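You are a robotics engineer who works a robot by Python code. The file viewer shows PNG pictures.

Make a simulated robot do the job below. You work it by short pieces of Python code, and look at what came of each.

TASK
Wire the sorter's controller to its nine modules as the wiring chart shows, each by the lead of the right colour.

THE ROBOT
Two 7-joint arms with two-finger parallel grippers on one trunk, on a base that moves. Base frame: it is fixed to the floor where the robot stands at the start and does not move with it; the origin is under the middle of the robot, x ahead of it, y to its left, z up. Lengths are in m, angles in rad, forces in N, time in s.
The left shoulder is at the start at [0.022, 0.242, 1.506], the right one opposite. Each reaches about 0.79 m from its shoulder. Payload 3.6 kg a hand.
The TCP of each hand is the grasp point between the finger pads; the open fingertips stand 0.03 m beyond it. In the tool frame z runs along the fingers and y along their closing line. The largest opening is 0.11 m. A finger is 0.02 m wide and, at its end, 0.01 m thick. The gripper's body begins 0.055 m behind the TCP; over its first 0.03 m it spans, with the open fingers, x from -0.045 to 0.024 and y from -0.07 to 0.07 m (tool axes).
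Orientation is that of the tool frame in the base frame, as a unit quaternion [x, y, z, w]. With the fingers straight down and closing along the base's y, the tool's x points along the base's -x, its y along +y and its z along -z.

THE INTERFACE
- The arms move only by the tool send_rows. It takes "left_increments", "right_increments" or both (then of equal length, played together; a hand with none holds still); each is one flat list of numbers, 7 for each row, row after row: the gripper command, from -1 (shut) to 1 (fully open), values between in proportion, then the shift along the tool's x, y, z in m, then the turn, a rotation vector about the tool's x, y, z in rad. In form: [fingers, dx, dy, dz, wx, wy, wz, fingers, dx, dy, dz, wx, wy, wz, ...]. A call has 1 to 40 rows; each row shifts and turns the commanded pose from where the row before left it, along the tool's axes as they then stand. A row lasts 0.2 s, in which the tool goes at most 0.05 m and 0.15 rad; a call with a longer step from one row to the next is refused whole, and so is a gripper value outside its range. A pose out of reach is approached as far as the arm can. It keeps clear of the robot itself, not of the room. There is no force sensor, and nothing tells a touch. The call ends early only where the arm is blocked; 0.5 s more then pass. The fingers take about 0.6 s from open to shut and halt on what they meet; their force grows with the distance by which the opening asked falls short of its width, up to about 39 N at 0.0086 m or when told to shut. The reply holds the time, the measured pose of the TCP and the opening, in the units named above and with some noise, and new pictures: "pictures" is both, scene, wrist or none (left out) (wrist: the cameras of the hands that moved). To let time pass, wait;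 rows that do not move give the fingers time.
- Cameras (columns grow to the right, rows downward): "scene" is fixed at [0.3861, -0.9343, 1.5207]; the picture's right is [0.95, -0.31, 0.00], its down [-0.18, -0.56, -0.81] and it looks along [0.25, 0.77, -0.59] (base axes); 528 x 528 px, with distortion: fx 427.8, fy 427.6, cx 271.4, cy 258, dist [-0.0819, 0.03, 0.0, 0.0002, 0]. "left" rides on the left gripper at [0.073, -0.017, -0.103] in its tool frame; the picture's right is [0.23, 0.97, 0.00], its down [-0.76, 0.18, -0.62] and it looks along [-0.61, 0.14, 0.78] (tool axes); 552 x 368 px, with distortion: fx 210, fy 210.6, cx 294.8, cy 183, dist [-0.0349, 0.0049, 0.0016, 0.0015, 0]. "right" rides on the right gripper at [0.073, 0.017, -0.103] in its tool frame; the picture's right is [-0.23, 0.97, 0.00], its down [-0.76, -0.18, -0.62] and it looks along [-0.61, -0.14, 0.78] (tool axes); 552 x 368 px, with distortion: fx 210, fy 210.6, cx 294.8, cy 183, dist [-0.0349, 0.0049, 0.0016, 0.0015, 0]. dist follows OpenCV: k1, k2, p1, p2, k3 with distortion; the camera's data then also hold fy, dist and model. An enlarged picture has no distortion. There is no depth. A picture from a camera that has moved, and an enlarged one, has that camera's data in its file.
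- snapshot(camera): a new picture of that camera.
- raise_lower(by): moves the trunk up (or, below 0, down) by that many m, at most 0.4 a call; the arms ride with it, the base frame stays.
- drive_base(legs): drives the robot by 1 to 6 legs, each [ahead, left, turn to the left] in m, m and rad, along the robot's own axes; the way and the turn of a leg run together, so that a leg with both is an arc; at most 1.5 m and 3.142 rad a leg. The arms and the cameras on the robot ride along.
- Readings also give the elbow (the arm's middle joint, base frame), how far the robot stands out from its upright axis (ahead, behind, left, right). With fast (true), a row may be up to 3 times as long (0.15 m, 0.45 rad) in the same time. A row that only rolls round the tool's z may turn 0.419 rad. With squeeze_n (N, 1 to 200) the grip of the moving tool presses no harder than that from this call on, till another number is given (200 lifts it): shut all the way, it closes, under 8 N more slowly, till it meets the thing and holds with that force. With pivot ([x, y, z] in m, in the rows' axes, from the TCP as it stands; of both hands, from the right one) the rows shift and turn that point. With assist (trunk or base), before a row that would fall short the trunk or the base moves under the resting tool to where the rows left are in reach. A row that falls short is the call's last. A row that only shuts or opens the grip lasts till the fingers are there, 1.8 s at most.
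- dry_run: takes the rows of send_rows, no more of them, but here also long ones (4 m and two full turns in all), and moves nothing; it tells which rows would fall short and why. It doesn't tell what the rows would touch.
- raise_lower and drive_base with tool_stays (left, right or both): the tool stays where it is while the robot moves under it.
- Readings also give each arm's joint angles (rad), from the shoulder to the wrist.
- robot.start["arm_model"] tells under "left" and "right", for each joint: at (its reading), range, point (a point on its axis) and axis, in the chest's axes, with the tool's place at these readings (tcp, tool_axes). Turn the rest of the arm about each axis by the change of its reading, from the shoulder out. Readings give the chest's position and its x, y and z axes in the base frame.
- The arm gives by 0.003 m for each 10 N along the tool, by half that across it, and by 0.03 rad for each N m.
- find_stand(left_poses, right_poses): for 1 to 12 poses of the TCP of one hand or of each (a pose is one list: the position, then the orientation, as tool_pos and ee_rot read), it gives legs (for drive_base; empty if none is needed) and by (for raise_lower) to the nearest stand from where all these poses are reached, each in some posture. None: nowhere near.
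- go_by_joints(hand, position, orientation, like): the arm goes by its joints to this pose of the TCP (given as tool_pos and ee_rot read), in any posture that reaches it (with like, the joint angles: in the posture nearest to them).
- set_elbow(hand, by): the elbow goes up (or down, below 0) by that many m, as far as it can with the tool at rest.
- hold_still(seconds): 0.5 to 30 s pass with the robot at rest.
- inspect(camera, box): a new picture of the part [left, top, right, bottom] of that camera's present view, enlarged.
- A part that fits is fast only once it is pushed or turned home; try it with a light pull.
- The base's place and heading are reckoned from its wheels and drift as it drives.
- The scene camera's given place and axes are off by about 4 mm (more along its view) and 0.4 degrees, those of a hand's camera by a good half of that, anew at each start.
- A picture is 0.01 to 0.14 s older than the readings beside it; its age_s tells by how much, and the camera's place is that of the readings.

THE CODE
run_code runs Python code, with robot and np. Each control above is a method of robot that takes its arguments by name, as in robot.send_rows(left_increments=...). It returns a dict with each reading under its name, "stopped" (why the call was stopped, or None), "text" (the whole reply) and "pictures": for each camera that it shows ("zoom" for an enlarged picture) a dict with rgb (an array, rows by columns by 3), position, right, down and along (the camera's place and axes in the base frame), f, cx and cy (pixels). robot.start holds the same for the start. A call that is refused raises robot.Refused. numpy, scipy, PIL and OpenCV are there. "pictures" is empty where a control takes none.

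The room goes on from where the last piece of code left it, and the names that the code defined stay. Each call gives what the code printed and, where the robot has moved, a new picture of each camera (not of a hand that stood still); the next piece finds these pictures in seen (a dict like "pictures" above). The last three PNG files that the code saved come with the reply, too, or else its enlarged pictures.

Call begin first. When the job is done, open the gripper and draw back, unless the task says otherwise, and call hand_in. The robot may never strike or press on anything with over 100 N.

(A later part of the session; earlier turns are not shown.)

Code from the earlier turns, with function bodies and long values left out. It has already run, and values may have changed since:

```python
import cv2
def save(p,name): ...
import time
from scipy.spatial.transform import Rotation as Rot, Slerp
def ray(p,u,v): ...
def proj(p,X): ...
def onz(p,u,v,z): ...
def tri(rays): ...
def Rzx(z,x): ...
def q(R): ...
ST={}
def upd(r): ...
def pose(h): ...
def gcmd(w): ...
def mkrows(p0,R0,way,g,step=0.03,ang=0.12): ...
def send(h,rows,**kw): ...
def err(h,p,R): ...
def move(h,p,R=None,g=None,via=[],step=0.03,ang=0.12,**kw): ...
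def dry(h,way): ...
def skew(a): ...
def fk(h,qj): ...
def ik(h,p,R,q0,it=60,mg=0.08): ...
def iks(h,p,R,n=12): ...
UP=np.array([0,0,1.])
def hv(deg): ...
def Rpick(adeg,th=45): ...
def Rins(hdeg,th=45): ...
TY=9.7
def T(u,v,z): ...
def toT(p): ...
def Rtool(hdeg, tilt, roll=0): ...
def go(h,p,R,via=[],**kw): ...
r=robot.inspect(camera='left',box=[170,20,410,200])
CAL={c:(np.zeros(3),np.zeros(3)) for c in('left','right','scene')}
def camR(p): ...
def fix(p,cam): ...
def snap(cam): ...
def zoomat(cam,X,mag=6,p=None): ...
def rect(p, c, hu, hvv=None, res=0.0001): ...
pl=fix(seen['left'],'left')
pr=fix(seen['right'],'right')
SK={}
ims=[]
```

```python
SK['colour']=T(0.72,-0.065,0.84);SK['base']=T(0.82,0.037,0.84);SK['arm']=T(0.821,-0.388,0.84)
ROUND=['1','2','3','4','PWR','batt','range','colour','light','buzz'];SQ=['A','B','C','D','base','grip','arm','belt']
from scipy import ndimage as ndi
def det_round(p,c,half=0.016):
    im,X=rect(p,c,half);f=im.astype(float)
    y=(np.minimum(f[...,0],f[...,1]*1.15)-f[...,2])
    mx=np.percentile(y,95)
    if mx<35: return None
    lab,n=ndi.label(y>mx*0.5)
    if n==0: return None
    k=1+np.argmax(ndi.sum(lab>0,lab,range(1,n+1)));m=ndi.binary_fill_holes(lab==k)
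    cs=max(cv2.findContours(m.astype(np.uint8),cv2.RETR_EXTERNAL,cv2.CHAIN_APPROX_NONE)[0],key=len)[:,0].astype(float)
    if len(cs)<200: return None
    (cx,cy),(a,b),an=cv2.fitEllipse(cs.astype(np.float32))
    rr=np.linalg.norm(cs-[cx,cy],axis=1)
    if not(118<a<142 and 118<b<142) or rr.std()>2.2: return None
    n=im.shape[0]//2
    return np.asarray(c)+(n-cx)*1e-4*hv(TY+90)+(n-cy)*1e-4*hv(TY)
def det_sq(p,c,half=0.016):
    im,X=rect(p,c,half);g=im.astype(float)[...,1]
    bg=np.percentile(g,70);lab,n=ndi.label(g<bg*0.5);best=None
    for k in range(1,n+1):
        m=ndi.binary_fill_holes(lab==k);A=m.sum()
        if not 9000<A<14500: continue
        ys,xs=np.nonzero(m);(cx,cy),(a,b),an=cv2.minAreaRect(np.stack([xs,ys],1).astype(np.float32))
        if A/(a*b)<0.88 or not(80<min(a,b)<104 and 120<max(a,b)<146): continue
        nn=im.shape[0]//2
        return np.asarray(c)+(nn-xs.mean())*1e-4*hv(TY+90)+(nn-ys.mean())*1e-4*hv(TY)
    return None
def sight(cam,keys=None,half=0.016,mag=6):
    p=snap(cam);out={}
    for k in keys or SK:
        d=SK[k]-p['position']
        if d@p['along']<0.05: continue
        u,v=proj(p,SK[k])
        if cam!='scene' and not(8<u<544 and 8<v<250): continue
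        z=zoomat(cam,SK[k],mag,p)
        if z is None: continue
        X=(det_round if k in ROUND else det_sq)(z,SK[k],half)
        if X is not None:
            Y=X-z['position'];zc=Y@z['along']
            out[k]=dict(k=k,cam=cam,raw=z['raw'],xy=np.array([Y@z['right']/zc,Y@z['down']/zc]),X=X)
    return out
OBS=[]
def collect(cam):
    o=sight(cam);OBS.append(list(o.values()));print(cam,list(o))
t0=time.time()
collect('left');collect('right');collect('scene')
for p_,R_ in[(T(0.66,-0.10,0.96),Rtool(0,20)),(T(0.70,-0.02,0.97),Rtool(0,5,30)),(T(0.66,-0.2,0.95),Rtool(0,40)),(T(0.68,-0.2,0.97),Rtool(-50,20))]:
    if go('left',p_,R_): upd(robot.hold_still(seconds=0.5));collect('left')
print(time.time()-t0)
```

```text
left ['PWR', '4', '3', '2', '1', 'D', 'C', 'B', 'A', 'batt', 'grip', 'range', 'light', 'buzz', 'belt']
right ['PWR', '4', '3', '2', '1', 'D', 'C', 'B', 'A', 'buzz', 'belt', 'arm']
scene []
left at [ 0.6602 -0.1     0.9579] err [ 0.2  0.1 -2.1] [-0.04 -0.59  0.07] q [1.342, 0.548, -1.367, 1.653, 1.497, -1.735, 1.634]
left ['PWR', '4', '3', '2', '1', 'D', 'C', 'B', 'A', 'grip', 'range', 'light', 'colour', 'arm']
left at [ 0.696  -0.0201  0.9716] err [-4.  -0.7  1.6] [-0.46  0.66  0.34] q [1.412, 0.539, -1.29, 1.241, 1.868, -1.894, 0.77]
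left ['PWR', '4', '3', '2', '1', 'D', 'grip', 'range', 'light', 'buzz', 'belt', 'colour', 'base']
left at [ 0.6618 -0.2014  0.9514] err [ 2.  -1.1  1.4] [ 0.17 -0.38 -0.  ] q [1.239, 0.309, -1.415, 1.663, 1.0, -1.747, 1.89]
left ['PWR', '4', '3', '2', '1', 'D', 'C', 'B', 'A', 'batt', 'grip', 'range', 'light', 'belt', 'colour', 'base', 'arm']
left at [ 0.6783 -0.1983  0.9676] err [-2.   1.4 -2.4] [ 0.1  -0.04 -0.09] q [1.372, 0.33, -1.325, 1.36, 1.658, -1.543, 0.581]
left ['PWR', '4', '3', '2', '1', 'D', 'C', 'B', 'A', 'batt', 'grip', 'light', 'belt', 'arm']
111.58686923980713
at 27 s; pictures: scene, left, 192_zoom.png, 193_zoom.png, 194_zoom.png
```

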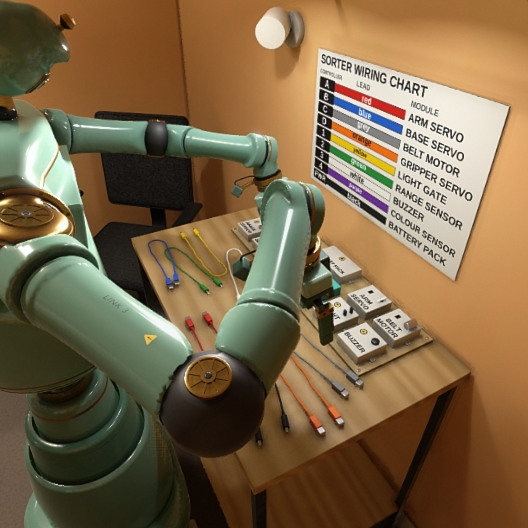

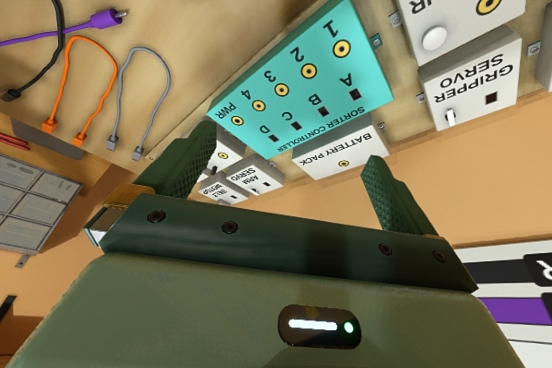

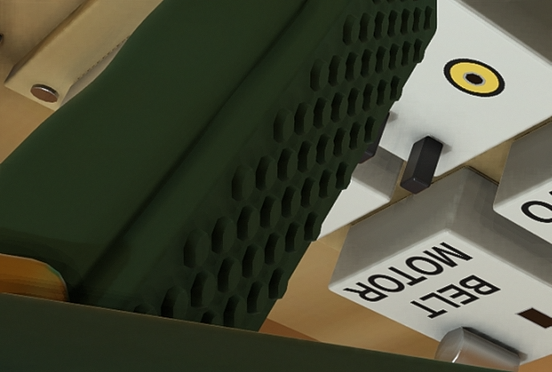

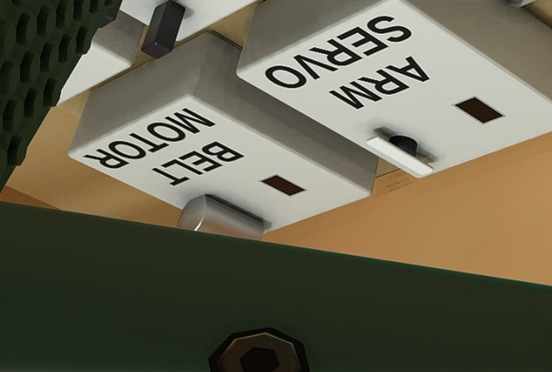

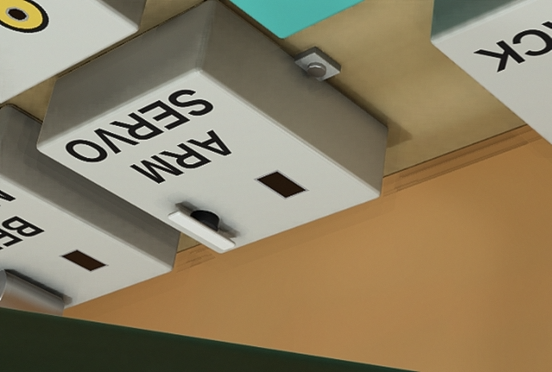

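```python
def tiny(): save(np.zeros((8,8,3),np.uint8),'t.png')
def settle(): return upd(robot.hold_still(seconds=0.5))
for p_,R_ in[(T(0.70,-0.17,0.97),Rtool(0,20,110)),(T(0.72,-0.15,0.99),Rtool(0,20,175))]:
    if go('left',p_,R_): settle();collect('left')
go('left',T(0.55,0.12,1.05),Rtool(0,10),via=[(T(0.62,0.0,1.05),Rtool(0,10,90))])
for p_,R_ in[(T(0.62,-0.36,0.98),Rtool(0,10)),(T(0.66,-0.28,0.95),Rtool(0,40)),(T(0.70,-0.46,0.97),Rtool(0,5,-30)),(T(0.68,-0.28,0.97),Rtool(50,20)),(T(0.70,-0.31,0.97),Rtool(0,20,-110)),(T(0.72,-0.33,0.99),Rtool(0,20,-175))]:
    if go('right',p_,R_): settle();collect('right')
tiny()
```

```text
left at [ 0.7007 -0.1705  0.9698] err [ 0.8 -0.4 -0.2] [0.08 0.11 0.11] q [1.445, 0.283, -1.438, 1.323, 1.538, -1.684, -0.34]
left ['PWR', '4', '3', '2', '1', 'D', 'C', 'B', 'A', 'batt', 'arm']
left at [ 0.7209 -0.1481  0.9908] err [0.5 2.  0.8] [-0.14  0.4  -0.26] q [1.473, 0.305, -1.395, 1.26, 1.585, -1.696, -1.576]
left ['4', '3', '2', '1', 'C', 'A', 'batt', 'grip', 'range', 'light', 'buzz', 'belt', 'arm']
left at [0.5487 0.1208 1.0486] err [-1.4  0.5 -1.4] [-0.17 -0.15  0.31] q [1.733, 1.281, -1.587, 2.028, 2.019, -1.761, 1.319]
right at [ 0.6206 -0.3594  0.9801] err [0.5 0.7 0.1] [-0.2   0.31  0.19] q [1.403, 0.496, -1.361, 1.649, 1.801, -1.932, 1.714]
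right ['PWR', '4', '3', '2', '1', 'D', 'A', 'batt', 'grip', 'light', 'belt', 'colour', 'arm']
right at [ 0.6601 -0.2804  0.9493] err [ 0.2 -0.4 -0.7] [ 0.24  0.13 -0.33] q [1.244, 0.321, -1.428, 1.669, 1.0, -1.707, 1.859]
right ['PWR', '4', '3', '2', '1', 'D', 'C', 'B', 'A', 'batt', 'grip', 'light', 'buzz', 'belt', 'colour', 'arm']
right at [ 0.6978 -0.4618  0.9715] err [-1.9 -2.1  1.5] [-0.05  0.34  0.22] q [1.428, 0.513, -1.309, 1.189, 1.864, -1.869, 0.691]
right ['PWR', '4', '3', '2', '1', 'A', 'light', 'buzz', 'belt', 'colour', 'base', 'arm']
right at [ 0.6846 -0.2775  0.9693] err [ 4.1  3.2 -0.7] [-0.03 -0.07  0.08] q [1.335, 0.283, -1.246, 1.297, 1.641, -1.592, 0.517]
right ['PWR', '4', '3', '2', '1', 'D', 'C', 'B', 'A', 'batt', 'grip', 'light', 'base', 'arm']
right at [ 0.6972 -0.3123  0.9709] err [-2.3 -2.8  0.9] [ 0.    0.04 -0.07] q [1.407, 0.279, -1.374, 1.323, 1.513, -1.714, -0.389]
right ['PWR', '4', '3', '2', '1', 'D', 'C', 'B', 'A', 'batt', 'light']
right at [ 0.7201 -0.3296  0.9897] err [-0.   0.4 -0.3] [-0.15  0.13  0.05] q [1.445, 0.284, -1.347, 1.243, 1.55, -1.712, -1.618]
right ['PWR', '4', '3', 'B', 'A', 'batt', 'grip', 'range', 'light', 'buzz', 'colour', 'base', 'arm']
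at 54 s; pictures: scene, right, left, t.png
```

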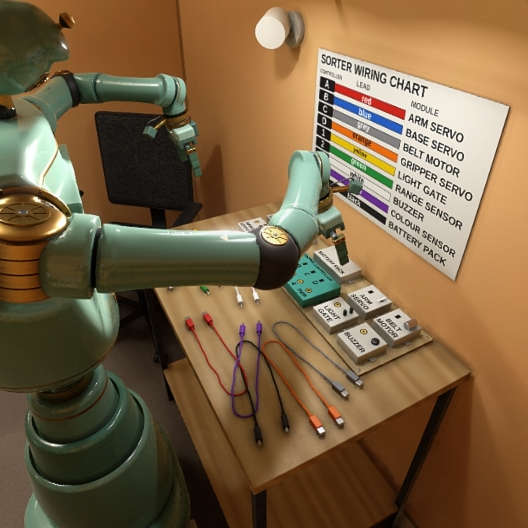

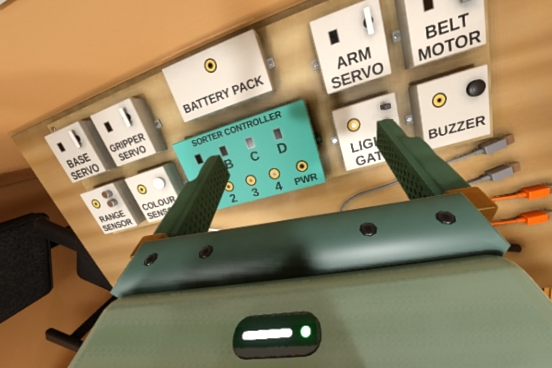

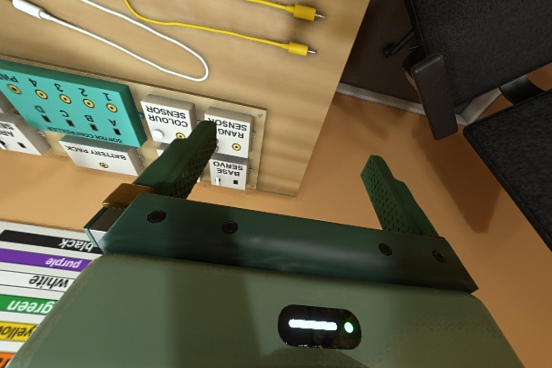

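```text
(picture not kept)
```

```python
from scipy.optimize import least_squares
keys=list(SK);allobs=[o for g in OBS for o in g if o['cam']!='scene']
def resid(x,obs=allobs):
    cal={'left':(x[0:3],Rot.from_rotvec(x[3:6]).as_matrix()),'right':(x[6:9],Rot.from_rotvec(x[9:12]).as_matrix())};Xs=x[12:].reshape(-1,3);out=[]
    for o in obs:
        t,W=cal[o['cam']];p,Rc=o['raw'];Y=(Rc@W).T@(Xs[keys.index(o['k'])]-p-Rc@t)
        out.append((Y[:2]-o['xy']*Y[2])*1000)
    return np.array(out).ravel()
x0=np.r_[np.zeros(12),np.array([SK[k] for k in keys]).ravel()]
sol=least_squares(resid,x0,loss='soft_l1',f_scale=0.3,x_scale=1e-3)
x=sol.x;print('left',x[:3]*1000,np.degrees(x[3:6]),'right',x[6:9]*1000,np.degrees(x[9:12]))
print('rms',np.sqrt(np.mean(resid(x)**2)))
for g in OBS:
    if g: e=resid(x,g).reshape(-1,2);print(g[0]['cam'],len(g),e.mean(0).round(2),e.std(0).round(2))
for k,X in zip(keys,x[12:].reshape(-1,3)): print(k,toT(X))
```

```text
left [ 0.4514 -0.9211 -1.6663] [-0.0258 -0.0405  0.2901] right [-2.3041 -0.5078  0.5797] [0.0515 0.128  0.0492]
rms 0.7702947905323424
left 15 [ 0.55 -0.05] [0.22 0.11]
right 12 [0.21 0.29] [0.12 0.08]
left 14 [ 0.24 -1.67] [0.28 0.14]
left 13 [-0.17  1.21] [0.28 0.24]
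left 17 [0.41 0.2 ] [0.7  0.11]
left 14 [-0.21  0.03] [0.26 0.14]
left 11 [-0.28 -0.8 ] [0.1  0.17]
left 13 [-0.18  0.17] [0.23 0.26]
right 13 [0.37 0.24] [0.22 0.17]
right 16 [-0.91  0.14] [0.69 0.3 ]
right 12 [-0.05 -1.  ] [0.3  0.47]
right 14 [-0.48  0.52] [0.27 0.35]
right 11 [ 0.31 -2.46] [0.25 0.43]
right 13 [ 0.08 -0.35] [0.24 0.6 ]
PWR [ 0.6894 -0.3113  0.8376]
4 [ 0.6893 -0.2715  0.8377]
3 [ 0.6891 -0.2356  0.8378]
2 [ 0.6889 -0.1998  0.8378]
1 [ 0.6888 -0.164   0.8379]
D [ 0.7391 -0.2933  0.838 ]
C [ 0.739  -0.2535  0.8382]
B [ 0.7385 -0.2136  0.8385]
A [ 0.7385 -0.1739  0.8385]
batt [ 0.841  -0.2392  0.8382]
grip [ 0.8209 -0.0591  0.8382]
range [0.7215 0.0402 0.8377]
light [ 0.7226 -0.388   0.8376]
buzz [ 0.7228 -0.4881  0.8377]
belt [ 0.8227 -0.4877  0.8378]
colour [ 0.7212 -0.0589  0.8378]
base [0.8197 0.0408 0.8384]
arm [ 0.8222 -0.3878  0.838 ]
at 54 s; pictures: none, as the robot has not moved
```

```python
views=[g for g in OBS if g]
def res2(x):
    Xs=np.c_[x[13:13+36].reshape(-1,2),np.full(18,x[12])];out=[];V=x[49:].reshape(-1,6)
    cal={'left':(x[0:3],Rot.from_rotvec(x[3:6]).as_matrix()),'right':(x[6:9],Rot.from_rotvec(x[9:12]).as_matrix())}
    for g,v in zip(views,V):
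        t,W=cal[g[0]['cam']];p,Rc=g[0]['raw'];Rv=Rot.from_rotvec(v[3:]).as_matrix()@Rc@W;pv=p+Rc@t+v[:3]
        Y=(Xs[[keys.index(o['k']) for o in g]]-pv)@Rv;xy=np.array([o['xy'] for o in g])
        out.append(((Y[:,:2]/Y[:,2:]-xy)*1260/0.4).ravel())
    out.append((V/[.001,.001,.001,.004,.004,.004]).ravel()*0.5)
    return np.concatenate(out)
x0=np.r_[x[:12],0.838,x[12:].reshape(-1,3)[:,:2].ravel(),np.zeros(6*len(views))]
s2=least_squares(res2,x0,loss='soft_l1',f_scale=2,x_scale=1e-3);x2=s2.x
print('left',x2[:3]*1000,np.degrees(x2[3:6]),'right',x2[6:9]*1000,np.degrees(x2[9:12]),'z',x2[12])
e=res2(x2)[:-6*len(views)]*0.4;print('px rms',np.sqrt(np.mean(e**2)))
for g,v in zip(views,x2[49:].reshape(-1,6)): print(g[0]['cam'],toT(g[0]['raw'][0]).round(2),(toT(v[:3])*1000).round(2),np.degrees(toT(v[3:])).round(2))
Xs=np.c_[x2[13:49].reshape(-1,2),np.full(18,x2[12])]
for k,X in zip(keys,Xs): print(k,toT(X-Xs[keys.index('batt')])*1000)
```

```text
left [ 0.2994  0.0251 -2.5196] [ 0.1595 -0.0473  0.3238] right [-1.005  -0.029   0.0131] [ 0.2193 -0.0602  0.0116] z 0.8382476952331227
px rms 0.29609009666066083
left [ 0.53 -0.24  1.07] [-0.05  0.36 -0.33] [0.06 0.06 0.06]
right [ 0.43 -0.53  1.14] [0.69 0.27 1.49] [-0.02  0.09  0.05]
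left [ 0.56 -0.12  1.03] [-1.05  0.48 -0.85] [ 0.04  0.11 -0.02]
left [0.62 0.   1.07] [ 0.93 -0.63  0.64] [-0.    0.07 -0.01]
left [ 0.54 -0.22  0.98] [-0.53  0.5   1.19] [-0.02  0.13  0.04]
left [ 0.6  -0.13  1.04] [-0.86 -0.03  0.42] [-0.04  0.   -0.01]
left [ 0.67 -0.1   1.07] [ 0.13  0.71 -0.7 ] [-0.09  0.16 -0.06]
left [ 0.75 -0.12  1.11] [-0.5   0.17 -1.19] [-0.08  0.18 -0.04]
right [ 0.53 -0.34  1.07] [-0.19  0.02  0.99] [-0.03  0.05  0.01]
right [ 0.54 -0.26  0.98] [ 0.83 -0.6  -0.48] [-0.09  0.03 -0.12]
right [ 0.62 -0.48  1.07] [-0.6  0.3 -0.4] [-0.01  0.08  0.  ]
right [ 0.6  -0.35  1.04] [ 1.06  0.28 -0.06] [ 0.05  0.08 -0.06]
right [ 0.67 -0.38  1.07] [ 0.13 -2.18  0.21] [ 0.03  0.15 -0.02]
right [ 0.75 -0.35  1.11] [ 0.    0.12 -0.87] [0.03 0.18 0.09]
PWR [-152.0613  -72.0295    0.    ]
4 [-152.1386  -32.1754    0.    ]
3 [-152.2238    3.6913    0.    ]
2 [-152.3028   39.5628    0.    ]
1 [-152.3782   75.4092    0.    ]
D [-102.1297  -54.0385    0.    ]
C [-102.2502  -14.177     0.    ]
B [-102.3571   25.7102    0.    ]
A [-102.4296   65.6127    0.    ]
batt [0. 0. 0.]
grip [-20.1516 180.2894   0.    ]
range [-120.0165  279.5975    0.    ]
light [-119.0559 -148.6457    0.    ]
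buzz [-118.7987 -248.2831    0.    ]
belt [ -19.213  -248.1272    0.    ]
colour [-119.7955  180.0253    0.    ]
base [-20.3716 279.8571   0.    ]
arm [ -19.3921 -148.5052    0.    ]
at 54 s; pictures: none, as the robot has not moved
```

```python
TY=9.83
MAP=toT(Xs-Xs[keys.index('batt')])/0.9963
MAP={k:MAP[i] for i,k in enumerate(keys)}
print({k:(v[:2]*1000).round(1).tolist() for k,v in MAP.items()})
def res3(x):
    Xs=np.array([x[12:15]+T(*MAP[k]) for k in keys]);out=[];V=x[15:].reshape(-1,6)
    cal={'left':(x[0:3],Rot.from_rotvec(x[3:6]).as_matrix()),'right':(x[6:9],Rot.from_rotvec(x[9:12]).as_matrix())}
    for g,v in zip(views,V):
        t,W=cal[g[0]['cam']];p,Rc=g[0]['raw'];Rv=Rot.from_rotvec(v[3:]).as_matrix()@Rc@W;pv=p+Rc@t+v[:3]
        Y=(Xs[[keys.index(o['k']) for o in g]]-pv)@Rv;xy=np.array([o['xy'] for o in g])
        out.append(((Y[:,:2]/Y[:,2:]-xy)*1260/0.4).ravel())
    out.append((V/[.001,.001,.001,.002,.002,.002]).ravel()*0.5)
    return np.concatenate(out)
s3=least_squares(res3,np.r_[x2[:12],Xs[keys.index('batt')],x2[49:]],loss='soft_l1',f_scale=2,x_scale=1e-3);x3=s3.x
print('left',x3[:3]*1000,np.degrees(x3[3:6]),'right',x3[6:9]*1000,np.degrees(x3[9:12]),'batt',toT(x3[12:15]))
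for g,v in zip(views,x3[15:].reshape(-1,6)): print(g[0]['cam'],(toT(v[:3])*1000).round(2),np.degrees(toT(v[3:])).round(2))
CAL['left']=(x3[0:3],x3[3:6]);CAL['right']=(x3[6:9],x3[9:12])
for k in keys: SK[k]=x3[12:15]+T(*MAP[k])
import pickle;pickle.dump((CAL,MAP,SK),open('cal.pkl','wb'))
def ortho(cam,c,hu,hvv,res=5e-4,mag=3,rows=(0,250)):
    p=snap(cam);im,X=rect(p,c,hu,hvv,res);uv=proj(p,X[::10,::10].reshape(-1,3));H,W=p['rgb'].shape[:2]
    w,h=W/mag,H/mag
    for t in np.arange(0,rows[1] if cam!='scene' else H,h*0.92):
        for l in np.arange(0,W,w*0.92):
            l=min(l,W-w);t=min(t,H-h)
            if not((uv[:,0]>l)&(uv[:,0]<l+w)&(uv[:,1]>t)&(uv[:,1]<t+h)).any(): continue
            z=fix(robot.inspect(camera=cam,box=[int(l),int(t),int(l+w),int(t+h)])['pictures']['zoom'],cam)
            i2,_=rect(z,c,hu,hvv,res);z1=dict(z);z1['rgb']=np.full(z['rgb'].shape[:2],255,np.uint8);z1['rgb'][:2]=0;z1['rgb'][-2:]=0;z1['rgb'][:,:2]=0;z1['rgb'][:,-2:]=0
            m=rect(z1,c,hu,hvv,res)[0]>=254;im[m]=i2[m]
    return im
def grid(im,c,res,step=0.05):
    im=np.ascontiguousarray(im.copy());H,W=im.shape[:2];u0,v0,_=toT(c)
    for u in np.arange(np.ceil((u0-H/2*res)/step)*step,u0+H/2*res,step):
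        y=int(round((H-1)/2-(u-u0)/res));cv2.line(im,(0,y),(8,y),(255,255,255),1);cv2.putText(im,'%.2f'%u,(10,y+4),0,0.4,(255,255,255),1)
        for v in np.arange(np.ceil((v0-W/2*res)/step)*step,v0+W/2*res,step):
            x=int(round((W-1)/2-(v-v0)/res));cv2.drawMarker(im,(x,y),(255,255,255),cv2.MARKER_CROSS,5,1)
    for v in np.arange(np.ceil((v0-W/2*res)/step)*step,v0+W/2*res,step):
        x=int(round((W-1)/2-(v-v0)/res));cv2.putText(im,'%.2f'%v,(x-18,12),0,0.4,(255,255,255),1)
    return im
go('right',T(0.50,-0.43,1.03),Rtool(0,0),via=[(T(0.62,-0.4,1.03),Rtool(0,10,-90))]);settle()
c=T(0.52,-0.42,0.805);save(grid(ortho('right',c,0.17,0.25),c,5e-4),'l1.png')
```

```text
{'PWR': [-152.8, -72.0], '4': [-152.8, -31.9], '3': [-152.8, 4.1], '2': [-152.8, 40.1], '1': [-152.8, 76.0], 'D': [-102.6, -54.0], 'C': [-102.7, -14.0], 'B': [-102.7, 26.0], 'A': [-102.7, 66.1], 'batt': [0.0, 0.0], 'grip': [-19.8, 181.0], 'range': [-119.8, 280.9], 'light': [-119.8, -148.9], 'buzz': [-119.8, -248.9], 'belt': [-19.8, -249.0], 'colour': [-119.8, 181.0], 'base': [-19.8, 280.9], 'arm': [-19.8, -149.0]}
left [ 0.5539 -0.2156 -2.8705] [ 0.1609 -0.0461  0.325 ] right [-1.38   -0.2491 -0.3685] [ 0.2202 -0.0616  0.0106] batt [ 0.8405 -0.2412  0.8375]
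left [-0.    0.26 -0.27] [0.06 0.05 0.05]
right [ 0.37 -0.49  1.75] [-0.02  0.09  0.05]
left [-0.92  0.82 -0.84] [ 0.04  0.11 -0.02]
left [ 1.16 -0.06  0.65] [-0.    0.07 -0.01]
left [-0.49  0.46  1.18] [-0.02  0.13  0.04]
left [-0.84 -0.04  0.47] [-0.04  0.   -0.01]
left [-0.03  0.89 -0.79] [-0.08  0.15 -0.06]
left [-0.51  0.74 -1.19] [-0.08  0.18 -0.04]
right [-0.11 -0.06  1.02] [-0.02  0.04  0.01]
right [ 0.91 -0.38 -0.51] [-0.09  0.03 -0.11]
right [-0.41 -0.09 -0.43] [-0.01  0.07  0.  ]
right [ 1.04  0.48 -0.04] [ 0.05  0.08 -0.06]
right [-0.13 -2.31  0.04] [ 0.03  0.14 -0.02]
right [-0.04 -0.49 -0.92] [0.03 0.18 0.09]
right at [ 0.5012 -0.429   1.0278] err [ 1.   1.2 -2.2] [ 0.25 -0.21 -0.07] q [1.829, 0.834, -1.765, 2.108, 2.142, -1.737, 1.777]
at 60 s; pictures: scene, right, l1.png
```

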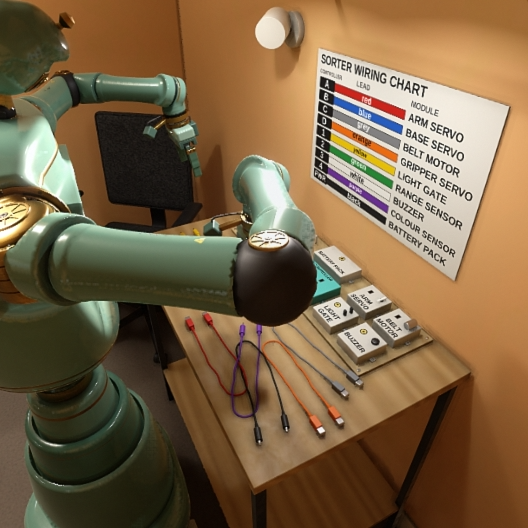

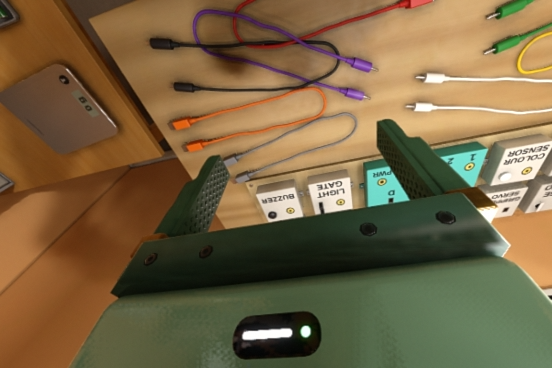

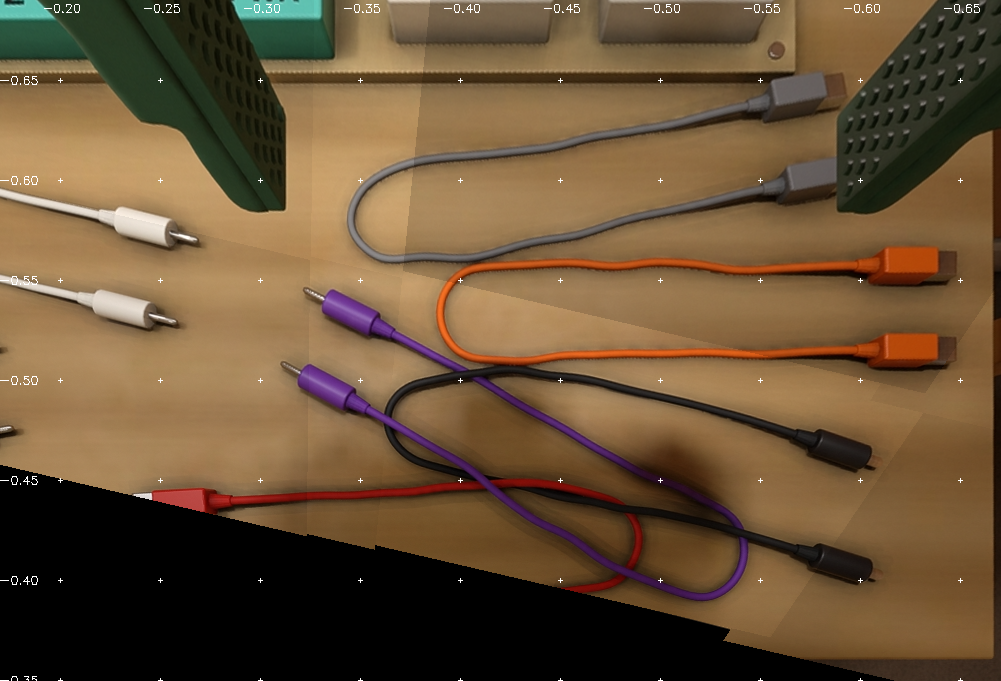

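```python
go('left',T(0.50,-0.08,1.0),Rtool(0,0));settle()
c=T(0.52,-0.07,0.805);save(grid(ortho('left',c,0.17,0.25),c,5e-4),'l1.png')
zl=zoomat('left',T(0.555,-0.245,0.805),5);zr=zoomat('right',T(0.555,-0.245,0.805),5)
save(np.vstack([zl['rgb'],zr['rgb']]),'l2.png')
zs=zoomat('scene',T(0.54,-0.62,0.805),6);zr2=zoomat('right',T(0.54,-0.62,0.805),6);zl2=zoomat('left',T(0.42,-0.24,0.805),6)
save(np.hstack([np.vstack([zr2['rgb'],zl2['rgb']]),cv2.resize(zs['rgb'],(744,744),interpolation=cv2.INTER_CUBIC)]),'l3.png')
```

```text
left at [ 0.5003 -0.0797  0.9983] err [ 0.3  0.4 -1.7] [ 0.12 -0.1   0.04] q [1.719, 0.742, -1.731, 2.101, 2.049, -1.731, 1.913]
Traceback (most recent call last):
  File "code19", line 7, in <module>
    save(np.hstack([np.vstack([zr2['rgb'],zl2['rgb']]),cv2.resize(zs['rgb'],(744,744),interpolation=cv2.INTER_CUBIC)]),'l3.png')
                                          ~~~^^^^^^^
TypeError: 'NoneType' object is not subscriptable
at 63 s; pictures: scene, left, l1.png, l2.png
```

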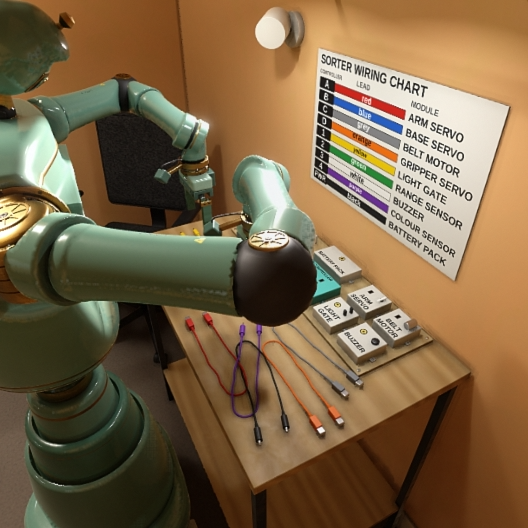

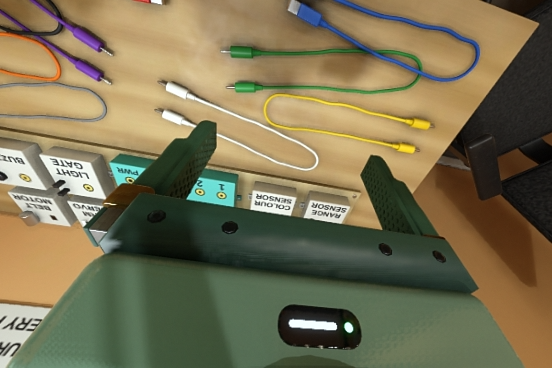

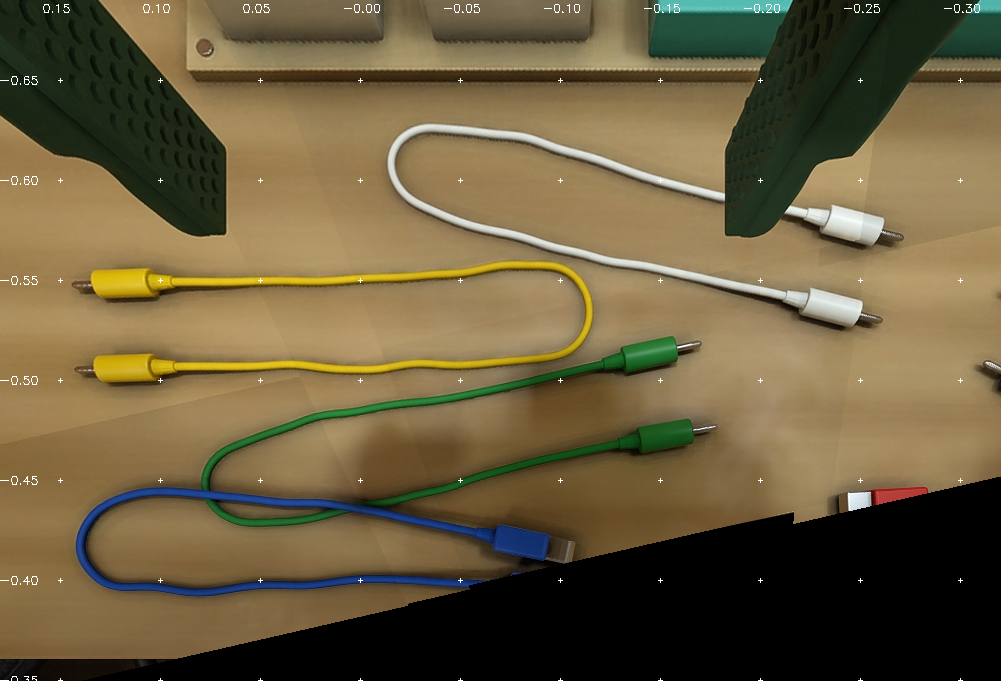

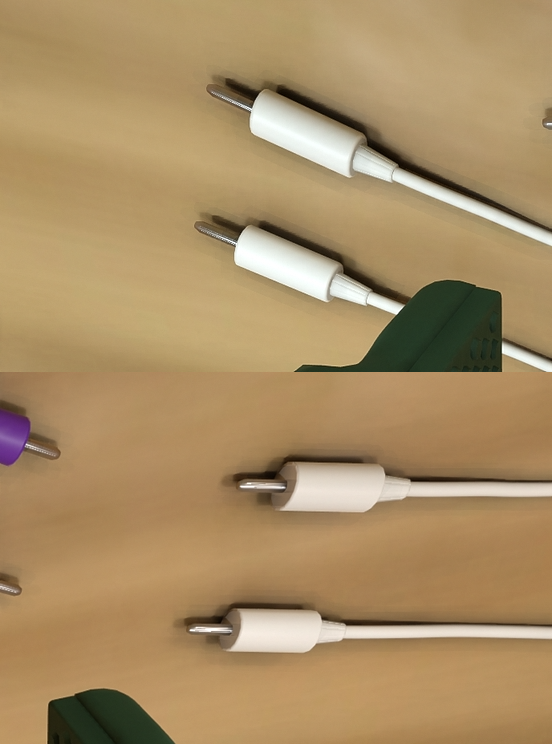

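```python
pts={}
for nm,a,b in[('tip1',(207,88),(238,486-372)),('rear1',(396,174),(411,488-372)),('tip2',(195,225),(187,629-372)),('rear2',(369,298),(346,631-372))]:
    X,e=tri([ray(zl,*a),ray(zr,*b)]);pts[nm]=X;print(nm,toT(X),e)
print(np.linalg.norm(pts['tip1']-pts['rear1']),np.linalg.norm(pts['tip2']-pts['rear2']))
o=sight('scene',half=0.03);print(list(o))
for k in o: print(k,toT(o[k]['X']-SK[k])*1000)
save(np.hstack([cv2.resize(zr2['rgb'],(783,528),interpolation=cv2.INTER_CUBIC),zs['rgb']]),'l3.png')
zw=fix(robot.inspect(camera='scene',box=[380,280,528,460])['pictures']['zoom'],'scene');save(zw,'l2.png')
```

```text
tip1 [ 0.529  -0.2593  0.8077] [0.0002, 0.0002]
rear1 [ 0.5408 -0.2101  0.8089] [0.0002, 0.0002]
tip2 [ 0.5696 -0.2699  0.8074] [0.0004, 0.0004]
rear2 [ 0.5811 -0.2208  0.809 ] [0.0003, 0.0003]
0.050630703280447754 0.050419854575560086
['D', 'belt', 'arm']
D [-14.2914  -3.6039   0.    ]
belt [-13.4002  -2.4131   0.    ]
arm [-14.2879  -3.0748   0.    ]
at 63 s; pictures: l3.png, l2.png
```

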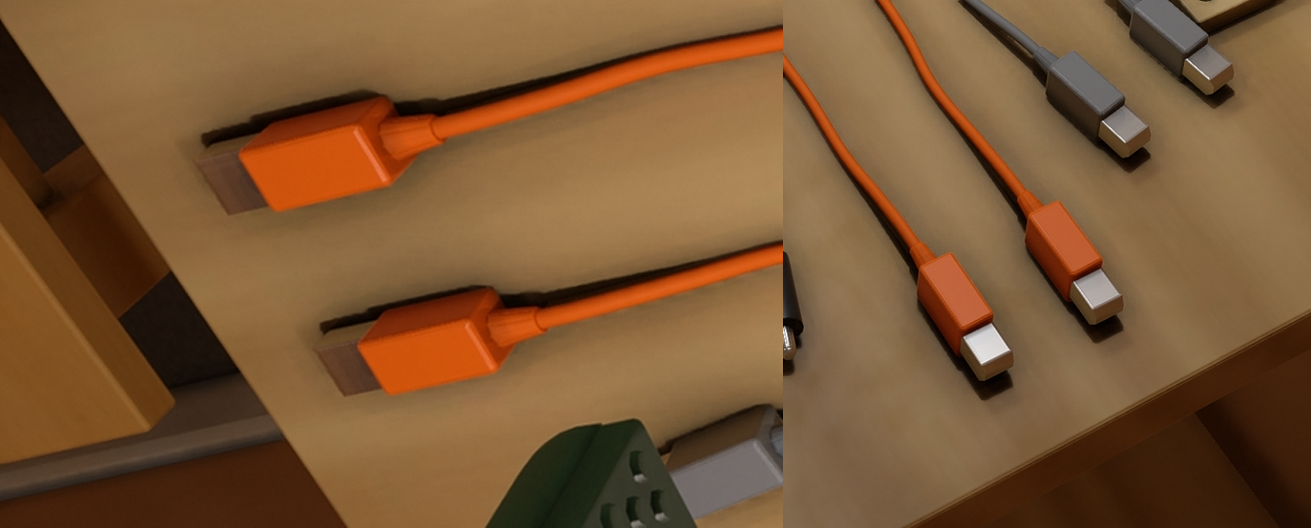

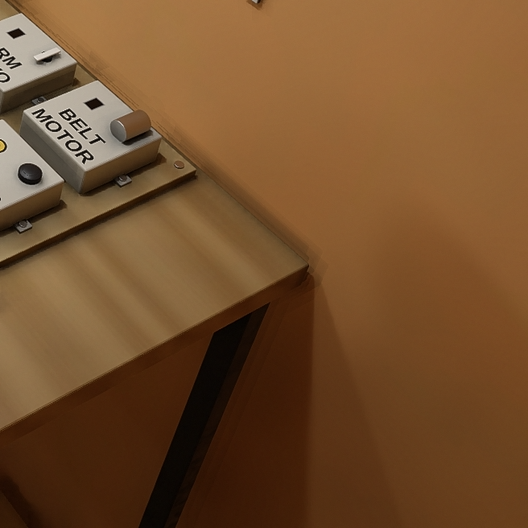

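```python
go('left',T(0.45,0.12,1.05),Rtool(0,0));go('right',T(0.42,-0.33,1.10),Rtool(0,0));settle()
ob=[]
ps=snap('scene')
for k in keys:
    c=SK[k]+T(-0.014,-0.003,0);z=zoomat('scene',c,6,ps)
    im,X=rect(z,c,0.014);f=im.astype(float)
    if k in ROUND: w=np.minimum(f[...,0],f[...,1]*1.15)-f[...,2];w=np.clip(w-np.median(w)-25,0,30)
    else: w=np.clip(np.median(f[...,1])*0.5-f[...,1],0,15)
    lab,n=ndi.label(w>0)
    if n==0: continue
    m=ndi.binary_fill_holes(lab==1+np.argmax(ndi.sum(w,lab,range(1,n+1))))
    Xc=X[m].mean(0);print(k,m.sum(),(toT(Xc-SK[k])*1000).round(1),end='; ')
    if 7000<m.sum()<16000: ob.append((SK[k],Xc))
o0,Rc0=ps['raw']
def rs(x):
    R2=Rc0@Rot.from_rotvec(x[3:]).as_matrix();out=[]
    for Xt,Xc in ob:
        a=(Xc-o0)@Rc0;b=(Xt-o0-Rc0@x[:3])@R2;out+=list((a[:2]/a[2]-b[:2]/b[2])*1000/0.3)
    return np.r_[out,x[:3]/0.008,x[3:]/0.01]
s=least_squares(rs,np.zeros(6),loss='soft_l1',x_scale=1e-3);print(s.x,np.abs(rs(s.x)).round(1))
CAL['scene']=(s.x[:3],s.x[3:]);ps=fix(ps,'scene');pl=fix(pl,'left')
X,e=tri([ray(ps,456,281),ray(pl,21,257)]);print('chart corner',toT(X),e)
print('table far corner',toT(onz(fix(zw,'scene'),310,265,0.801)))
tiny()
```

```text
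left at [0.4519 0.1203 1.0513] err [1.8 0.6 1.3] [ 0.03 -0.34 -0.07] q [1.838, 1.452, -1.669, 2.269, 2.25, -1.946, 1.47]
right at [ 0.4195 -0.3313  1.0974] err [-0.3 -1.3 -2.6] [ 0.13 -0.22 -0.07] q [2.07, 0.555, -1.719, 2.271, 2.37, -1.688, 2.161]
PWR 21600 [-13.6  -4.   -0. ]; 4 21593 [-13.9  -4.2  -0. ]; 3 21395 [-14.2  -4.5  -0. ]; 2 21424 [-14.6  -4.5  -0. ]; 1 21479 [-14.9  -4.7  -0. ]; D 11391 [-14.3  -3.7  -0. ]; C 11386 [-14.6  -3.8  -0. ]; B 11362 [-15.   -4.3  -0. ]; A 11337 [-15.3  -4.5  -0. ]; batt 13876 [-16.1  -4.4  -0. ]; grip 11673 [-17.3  -5.5  -0. ]; range 10116 [-17.8  -7.4   0. ]; light 14088 [-13.3  -3.6  -0. ]; buzz 13802 [-12.5  -3.   -0. ]; belt 11677 [-13.3  -2.4  -0. ]; colour 14103 [-16.2  -5.4  -0. ]; arm 11700 [-14.3  -2.9  -0. ]; [ 0.0006 -0.0021  0.0038  0.004   0.009   0.0014] [0.2 0.4 0.3 0.6 0.1 0.2 0.  0.5 0.1 0.7 0.1 0.1 0.1 1.6 0.5 0.5 0.3 0.5 0.1 0.  0.  0.4 0.3 0.3 0.1 0.3 0.5 0.4 0.9 0.1]
chart corner [ 0.8849 -0.5625  0.9712] [0.0007, 0.0007]
table far corner [ 0.8772 -0.6718  0.801 ]
at 67 s; pictures: scene, right, left, t.png
```

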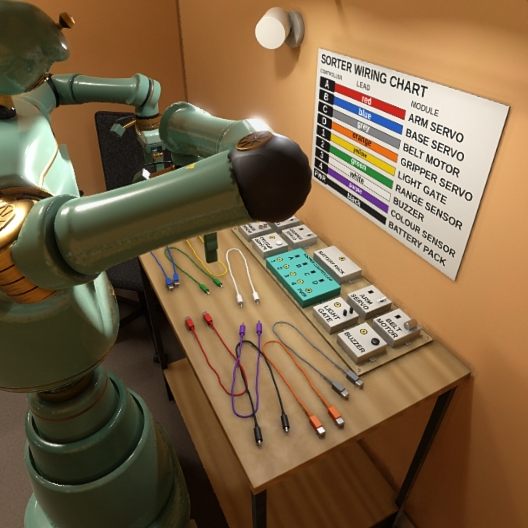

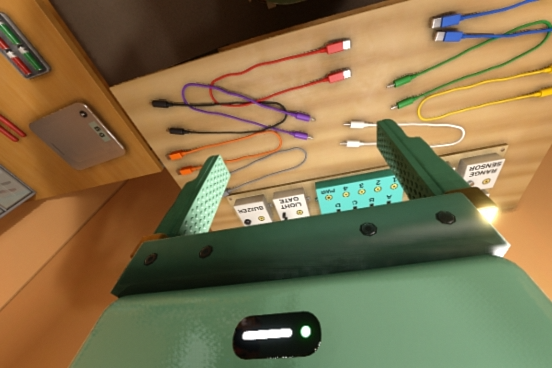

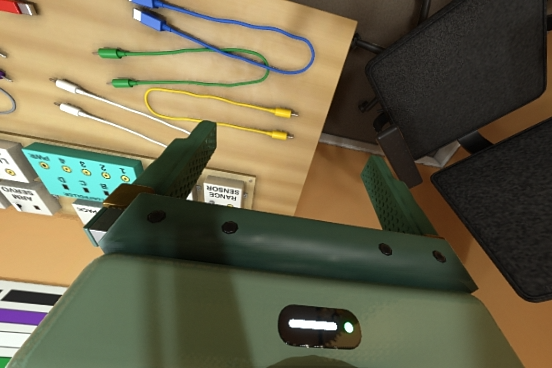

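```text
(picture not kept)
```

```python
ps=snap('scene')
pg=np.array([0.56,-0.38,1.05]);dv=pg+[0,0,0.07]-ps['position'];dv[2]=0;dv/=np.linalg.norm(dv)
Rg=Rzx([0,0,-1],dv)
print(dry('right',[(pg,Rtool(0,0,-80)),(pg,Rg)]))
go('right',pg,Rg,via=[(pg,Rtool(0,0,-60))],g=gcmd(0.016));settle();print(ST['right_width'])
def tool_ortho(p,h,plane,lim,res=3e-4,off=0):
    p0,R0=pose(h);a,b=np.meshgrid(np.arange(lim[0],lim[1],res),np.arange(lim[2],lim[3],res))
    ax=1 if plane=='yz' else 0
    X=p0+a[...,None]*R0[:,ax]+b[...,None]*R0[:,2]+off*R0[:,1-ax]
    uv=proj(p,X.reshape(-1,3)).reshape(*a.shape,2).astype(np.float32)
    im=cv2.remap(p['rgb'],uv[...,0],uv[...,1],cv2.INTER_CUBIC)
    for aa in np.arange(np.ceil(lim[0]/.02)*.02,lim[1],.02):
        x=int((aa-lim[0])/res);cv2.putText(im,'%d'%round(aa*1000),(x-10,12),0,0.4,(255,255,255),1)
        for bb in np.arange(np.ceil(lim[2]/.02)*.02,lim[3],.02):
            y=int((bb-lim[2])/res);cv2.drawMarker(im,(x,y),(255,255,255),cv2.MARKER_CROSS,5,1);cv2.putText(im,'%d'%round(bb*1000),(2,y+4),0,0.4,(255,255,255),1)
    return im
z=zoomat('scene',pg+[0,0,0.09],2.2);save(tool_ortho(z,'right','yz',(-.11,.11,-.25,.05),4e-4),'l1.png')
```

```text
every row is in reach
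NOT MOVED right hand would fall short: row 14, 15 (row 14: joint 3, 7 at its end (1 is at the shoulder); short by 0.002 m and 0.052 rad; another posture of the arm reaches the last pose; with assist the robot looks for a place from which the rows are in reach)
0.1097
at 68 s; pictures: scene, l1.png
```

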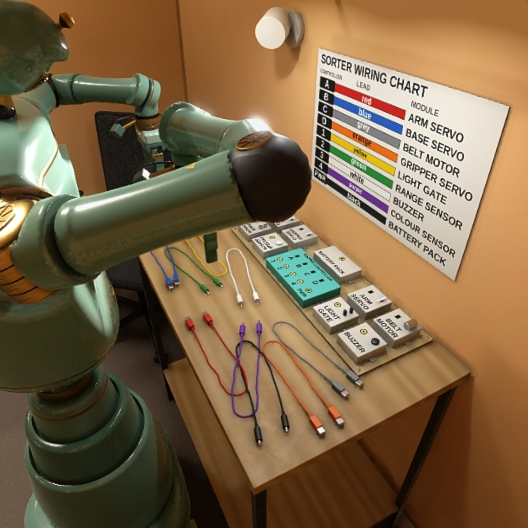

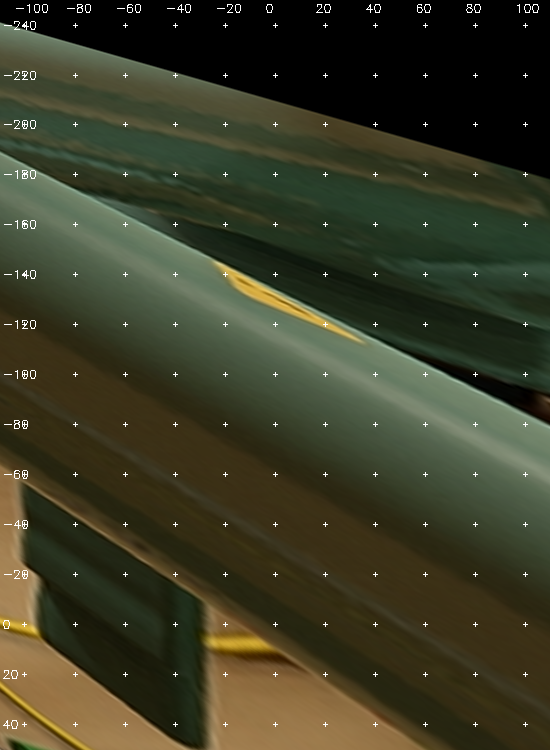

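```python
def lookpose(h,target,campos,roll=0,px=(290,90)):
    # tool pose whose camera stands at campos and has target at pixel px; roll 0: picture's up is world up (camera on top)
    s=1 if h=='left' else -1
    cr=np.array([0.23*s,0.97,0]);cd=np.array([-0.76,0.18*s,-0.62]);ca=np.array([-0.61,0.14*s,0.78])
    d=ca+cr*(px[0]-294.8)/210+cd*(px[1]-183)/210;d/=np.linalg.norm(d)
    A=Rzx(d,[1,0,0]);w=np.array(target)-np.array(campos);B=Rzx(w,UP)@Rot.from_rotvec([0,0,np.radians(roll)]).as_matrix()
    R=B@A.T;return np.array(campos)-R@np.array([0.073,-0.017*s,-0.103]),R
def chest(): return np.array(ST['chest position']),np.array(ST['chest axes']).T
def ikw(h,p,R,q0=None,n=0):
    c,Rc=chest();pp=Rc.T@(np.array(p)-c);RR=Rc.T@R
    if n: return iks(h,pp,RR,n)
    return ik(h,pp,RR,np.array(ST[h+'_joint angles']) if q0 is None else q0)
go('left',T(0.52,0.0,1.0),Rtool(0,0,90),g=gcmd(0.016),via=[(T(0.52,0.05,1.05),Rtool(0,0,45))])
p_,R_=lookpose('right',T(0.52,0.0,1.08),T(0.52,-0.36,1.12),roll=180)
print(toT(p_),R_[:,2]);print(ikw('right',p_,R_));print(dry('right',[(T(0.5,-0.35,1.1),Rtool(90,30)),(p_,R_)]))
p_,R_=lookpose('right',T(0.52,0.0,1.08),T(0.52,-0.36,1.12),roll=0)
print(toT(p_),R_[:,2]);print(ikw('right',p_,R_,n=6));tiny()
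```

```text
left at [ 0.517  -0.0001  1.0005] err [-3.  -0.6  0.5] [ 0.22  0.26 -0.17] q [1.604, 0.974, -1.571, 2.086, 2.089, -1.866, 0.152]
[ 0.5289 -0.237   1.1518] [-0.2362  0.9064 -0.3502]
(array([ 1.2453,  0.6384, -1.016 ,  1.9182,  2.2625, -1.0509, -0.3499]), True)
every row is in reach
[ 0.5111 -0.247   1.062 ] [-0.0918  0.9863  0.1368]
[array([ 0.7325,  0.6922, -0.9857,  1.931 ,  2.6911, -0.6116,  1.7277]), array([ 1.1332,  0.7938, -1.5006,  1.931 , -2.7804, -0.5333,  1.0055]), array([ 1.1423,  0.7942, -1.5121,  1.931 , -2.7623, -0.5352,  0.991 ]), array([ 0.3394,  0.2342, -0.3454,  1.931 ,  2.1272, -1.2385,  2.3926]), array([ 0.9132,  0.7604, -1.2226,  1.9309, -0.3662,  0.5341, -2.0195]), array([ 0.7213,  0.6863, -0.9704,  1.9311,  2.6702, -0.6193,  1.7482])]
at 71 s; pictures: scene, left, t.png
```

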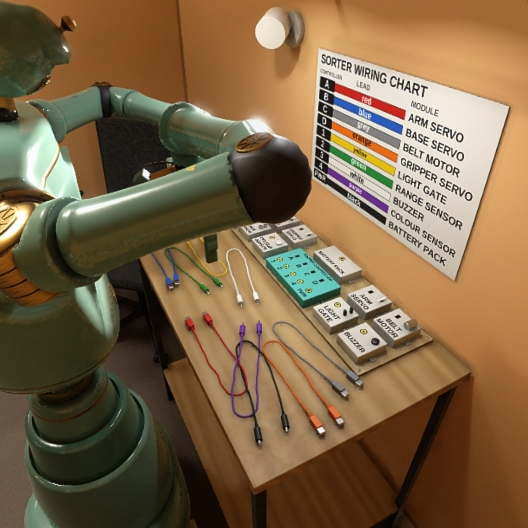

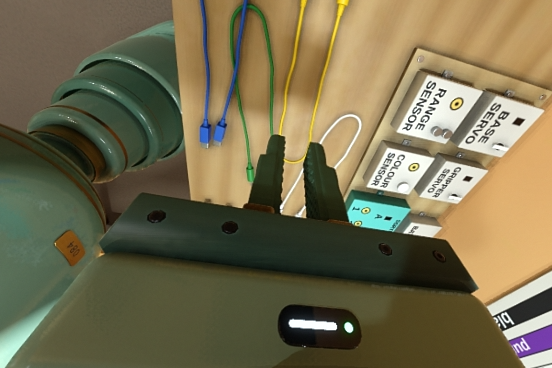

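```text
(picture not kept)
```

```python
p_,R_=lookpose('right',T(0.52,0.0,1.08),T(0.52,-0.36,1.12),roll=180)
go('right',p_,R_,via=[(T(0.5,-0.35,1.1),Rtool(90,30))]);settle()
z=zoomat('right',pose('left')[0]+[0,0,0.09],1.8);a=tool_ortho(z,'left','yz',(-.11,.11,-.23,.05),4e-4)
go('left',T(0.52,0.0,1.0),Rtool(0,0,0));settle()
z=zoomat('right',pose('left')[0]+[0,0,0.09],1.8);b=tool_ortho(z,'left','xz',(-.11,.11,-.23,.05),4e-4)
save(np.hstack([a,b]),'l1.png')
```

```text
right at [ 0.5301 -0.2342  1.1543] err [0.7 2.9 2.5] [-0.07  0.47  0.14] q [1.154, 0.574, -0.887, 1.908, 2.217, -1.178, -0.262]
left at [ 0.5224 -0.0003  1.0004] err [2.4 0.1 0.4] [-0.22 -0.13 -0.07] q [1.752, 0.962, -1.763, 2.066, 2.063, -1.717, 1.648]
at 79 s; pictures: scene, right, left, l1.png
```

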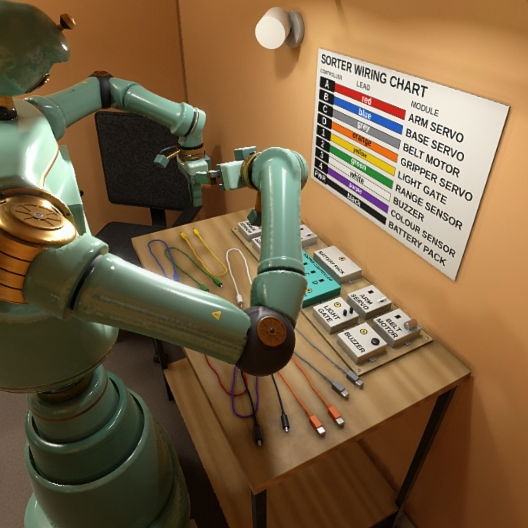

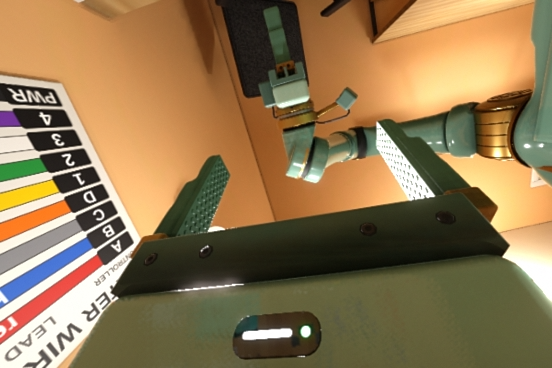

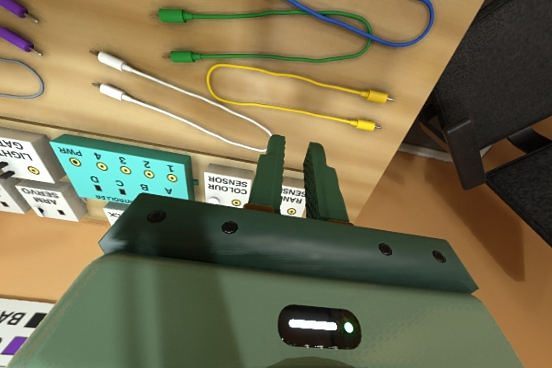

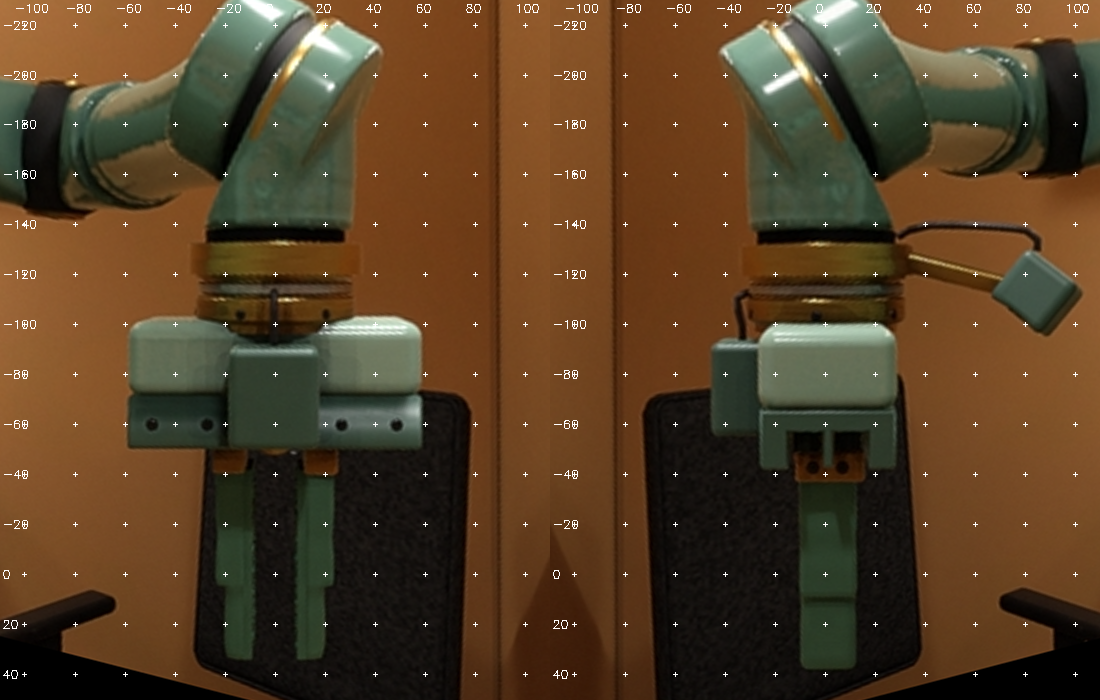

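```python
go('right',T(0.56,-0.50,1.02),Rtool(0,10),via=[(T(0.5,-0.35,1.1),Rtool(90,30))])
go('left',T(0.56,0.02,1.02),Rtool(0,10))
TRK=[]
def trk():
    c,Rc=chest();b=ST['robot x, y, heading'];f=np.array([np.cos(b[2]),np.sin(b[2]),0])
    TRK.append((c[2],(c-[b[0],b[1],0])@f,-np.arcsin(Rc[2,0])));print(np.round(TRK[-1],3),ST['trunk travel left (down, up)'],ST['stands out'])
trk()
for i in range(2):
    r=upd(robot.raise_lower(by=-0.07,tool_stays='both'));print(r['stopped']);trk()
print(r['text'])
```

```text
right at [ 0.56   -0.5018  1.0186] err [ 0.3 -1.7 -1.4] [ 0.19 -0.24  0.09] q [1.574, 1.0, -1.491, 2.009, 1.922, -1.791, 1.548]
left at [0.5589 0.0214 1.0199] err [-1.4  1.2 -0.1] [-0.06 -0.03  0.07] q [1.758, 1.016, -1.71, 2.047, 1.922, -1.676, 1.58]
[1.225 0.042 0.116] [-0.339, 0.424] [0.501, 0.324, 0.559, 0.555]
None
[1.156 0.063 0.178] [-0.269, 0.494] [0.501, 0.324, 0.564, 0.561]
None
[1.088 0.09  0.253] [-0.199, 0.564] [0.501, 0.324, 0.566, 0.564]
clock: 88.4
left_tool_pos: [0.5469, 0.1168, 1.0199]
left_ee_rot: [-0.086, 0.992, 0.007, 0.087]
left_width: 0.0163
left_joint angles: [2.251, 1.068, -1.632, 2.15, 2.429, -2.014, 1.775]
left_elbow: [0.3258, 0.3258, 1.1551]
right_tool_pos: [0.6373, -0.3974, 1.0174]
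right_ee_rot: [-0.087, 0.992, 0.009, 0.088]
right_width: 0.1097
right_joint angles: [2.072, 1.049, -1.435, 2.114, 2.438, -2.124, 1.787]
right_elbow: [0.4923, -0.661, 1.13]
trunk travel left (down, up): [-0.199, 0.564]
robot x, y, heading: [0.1366, -0.2098, 0.152]
stands out: [0.501, 0.324, 0.566, 0.564]
chest position: [0.2252, -0.1965, 1.0877]
chest axes: [[0.957, 0.1461, -0.2504], [-0.1509, 0.9885, 0.0], [0.2476, 0.0378, 0.9681]]
at 88 s; pictures: scene, right, left
```

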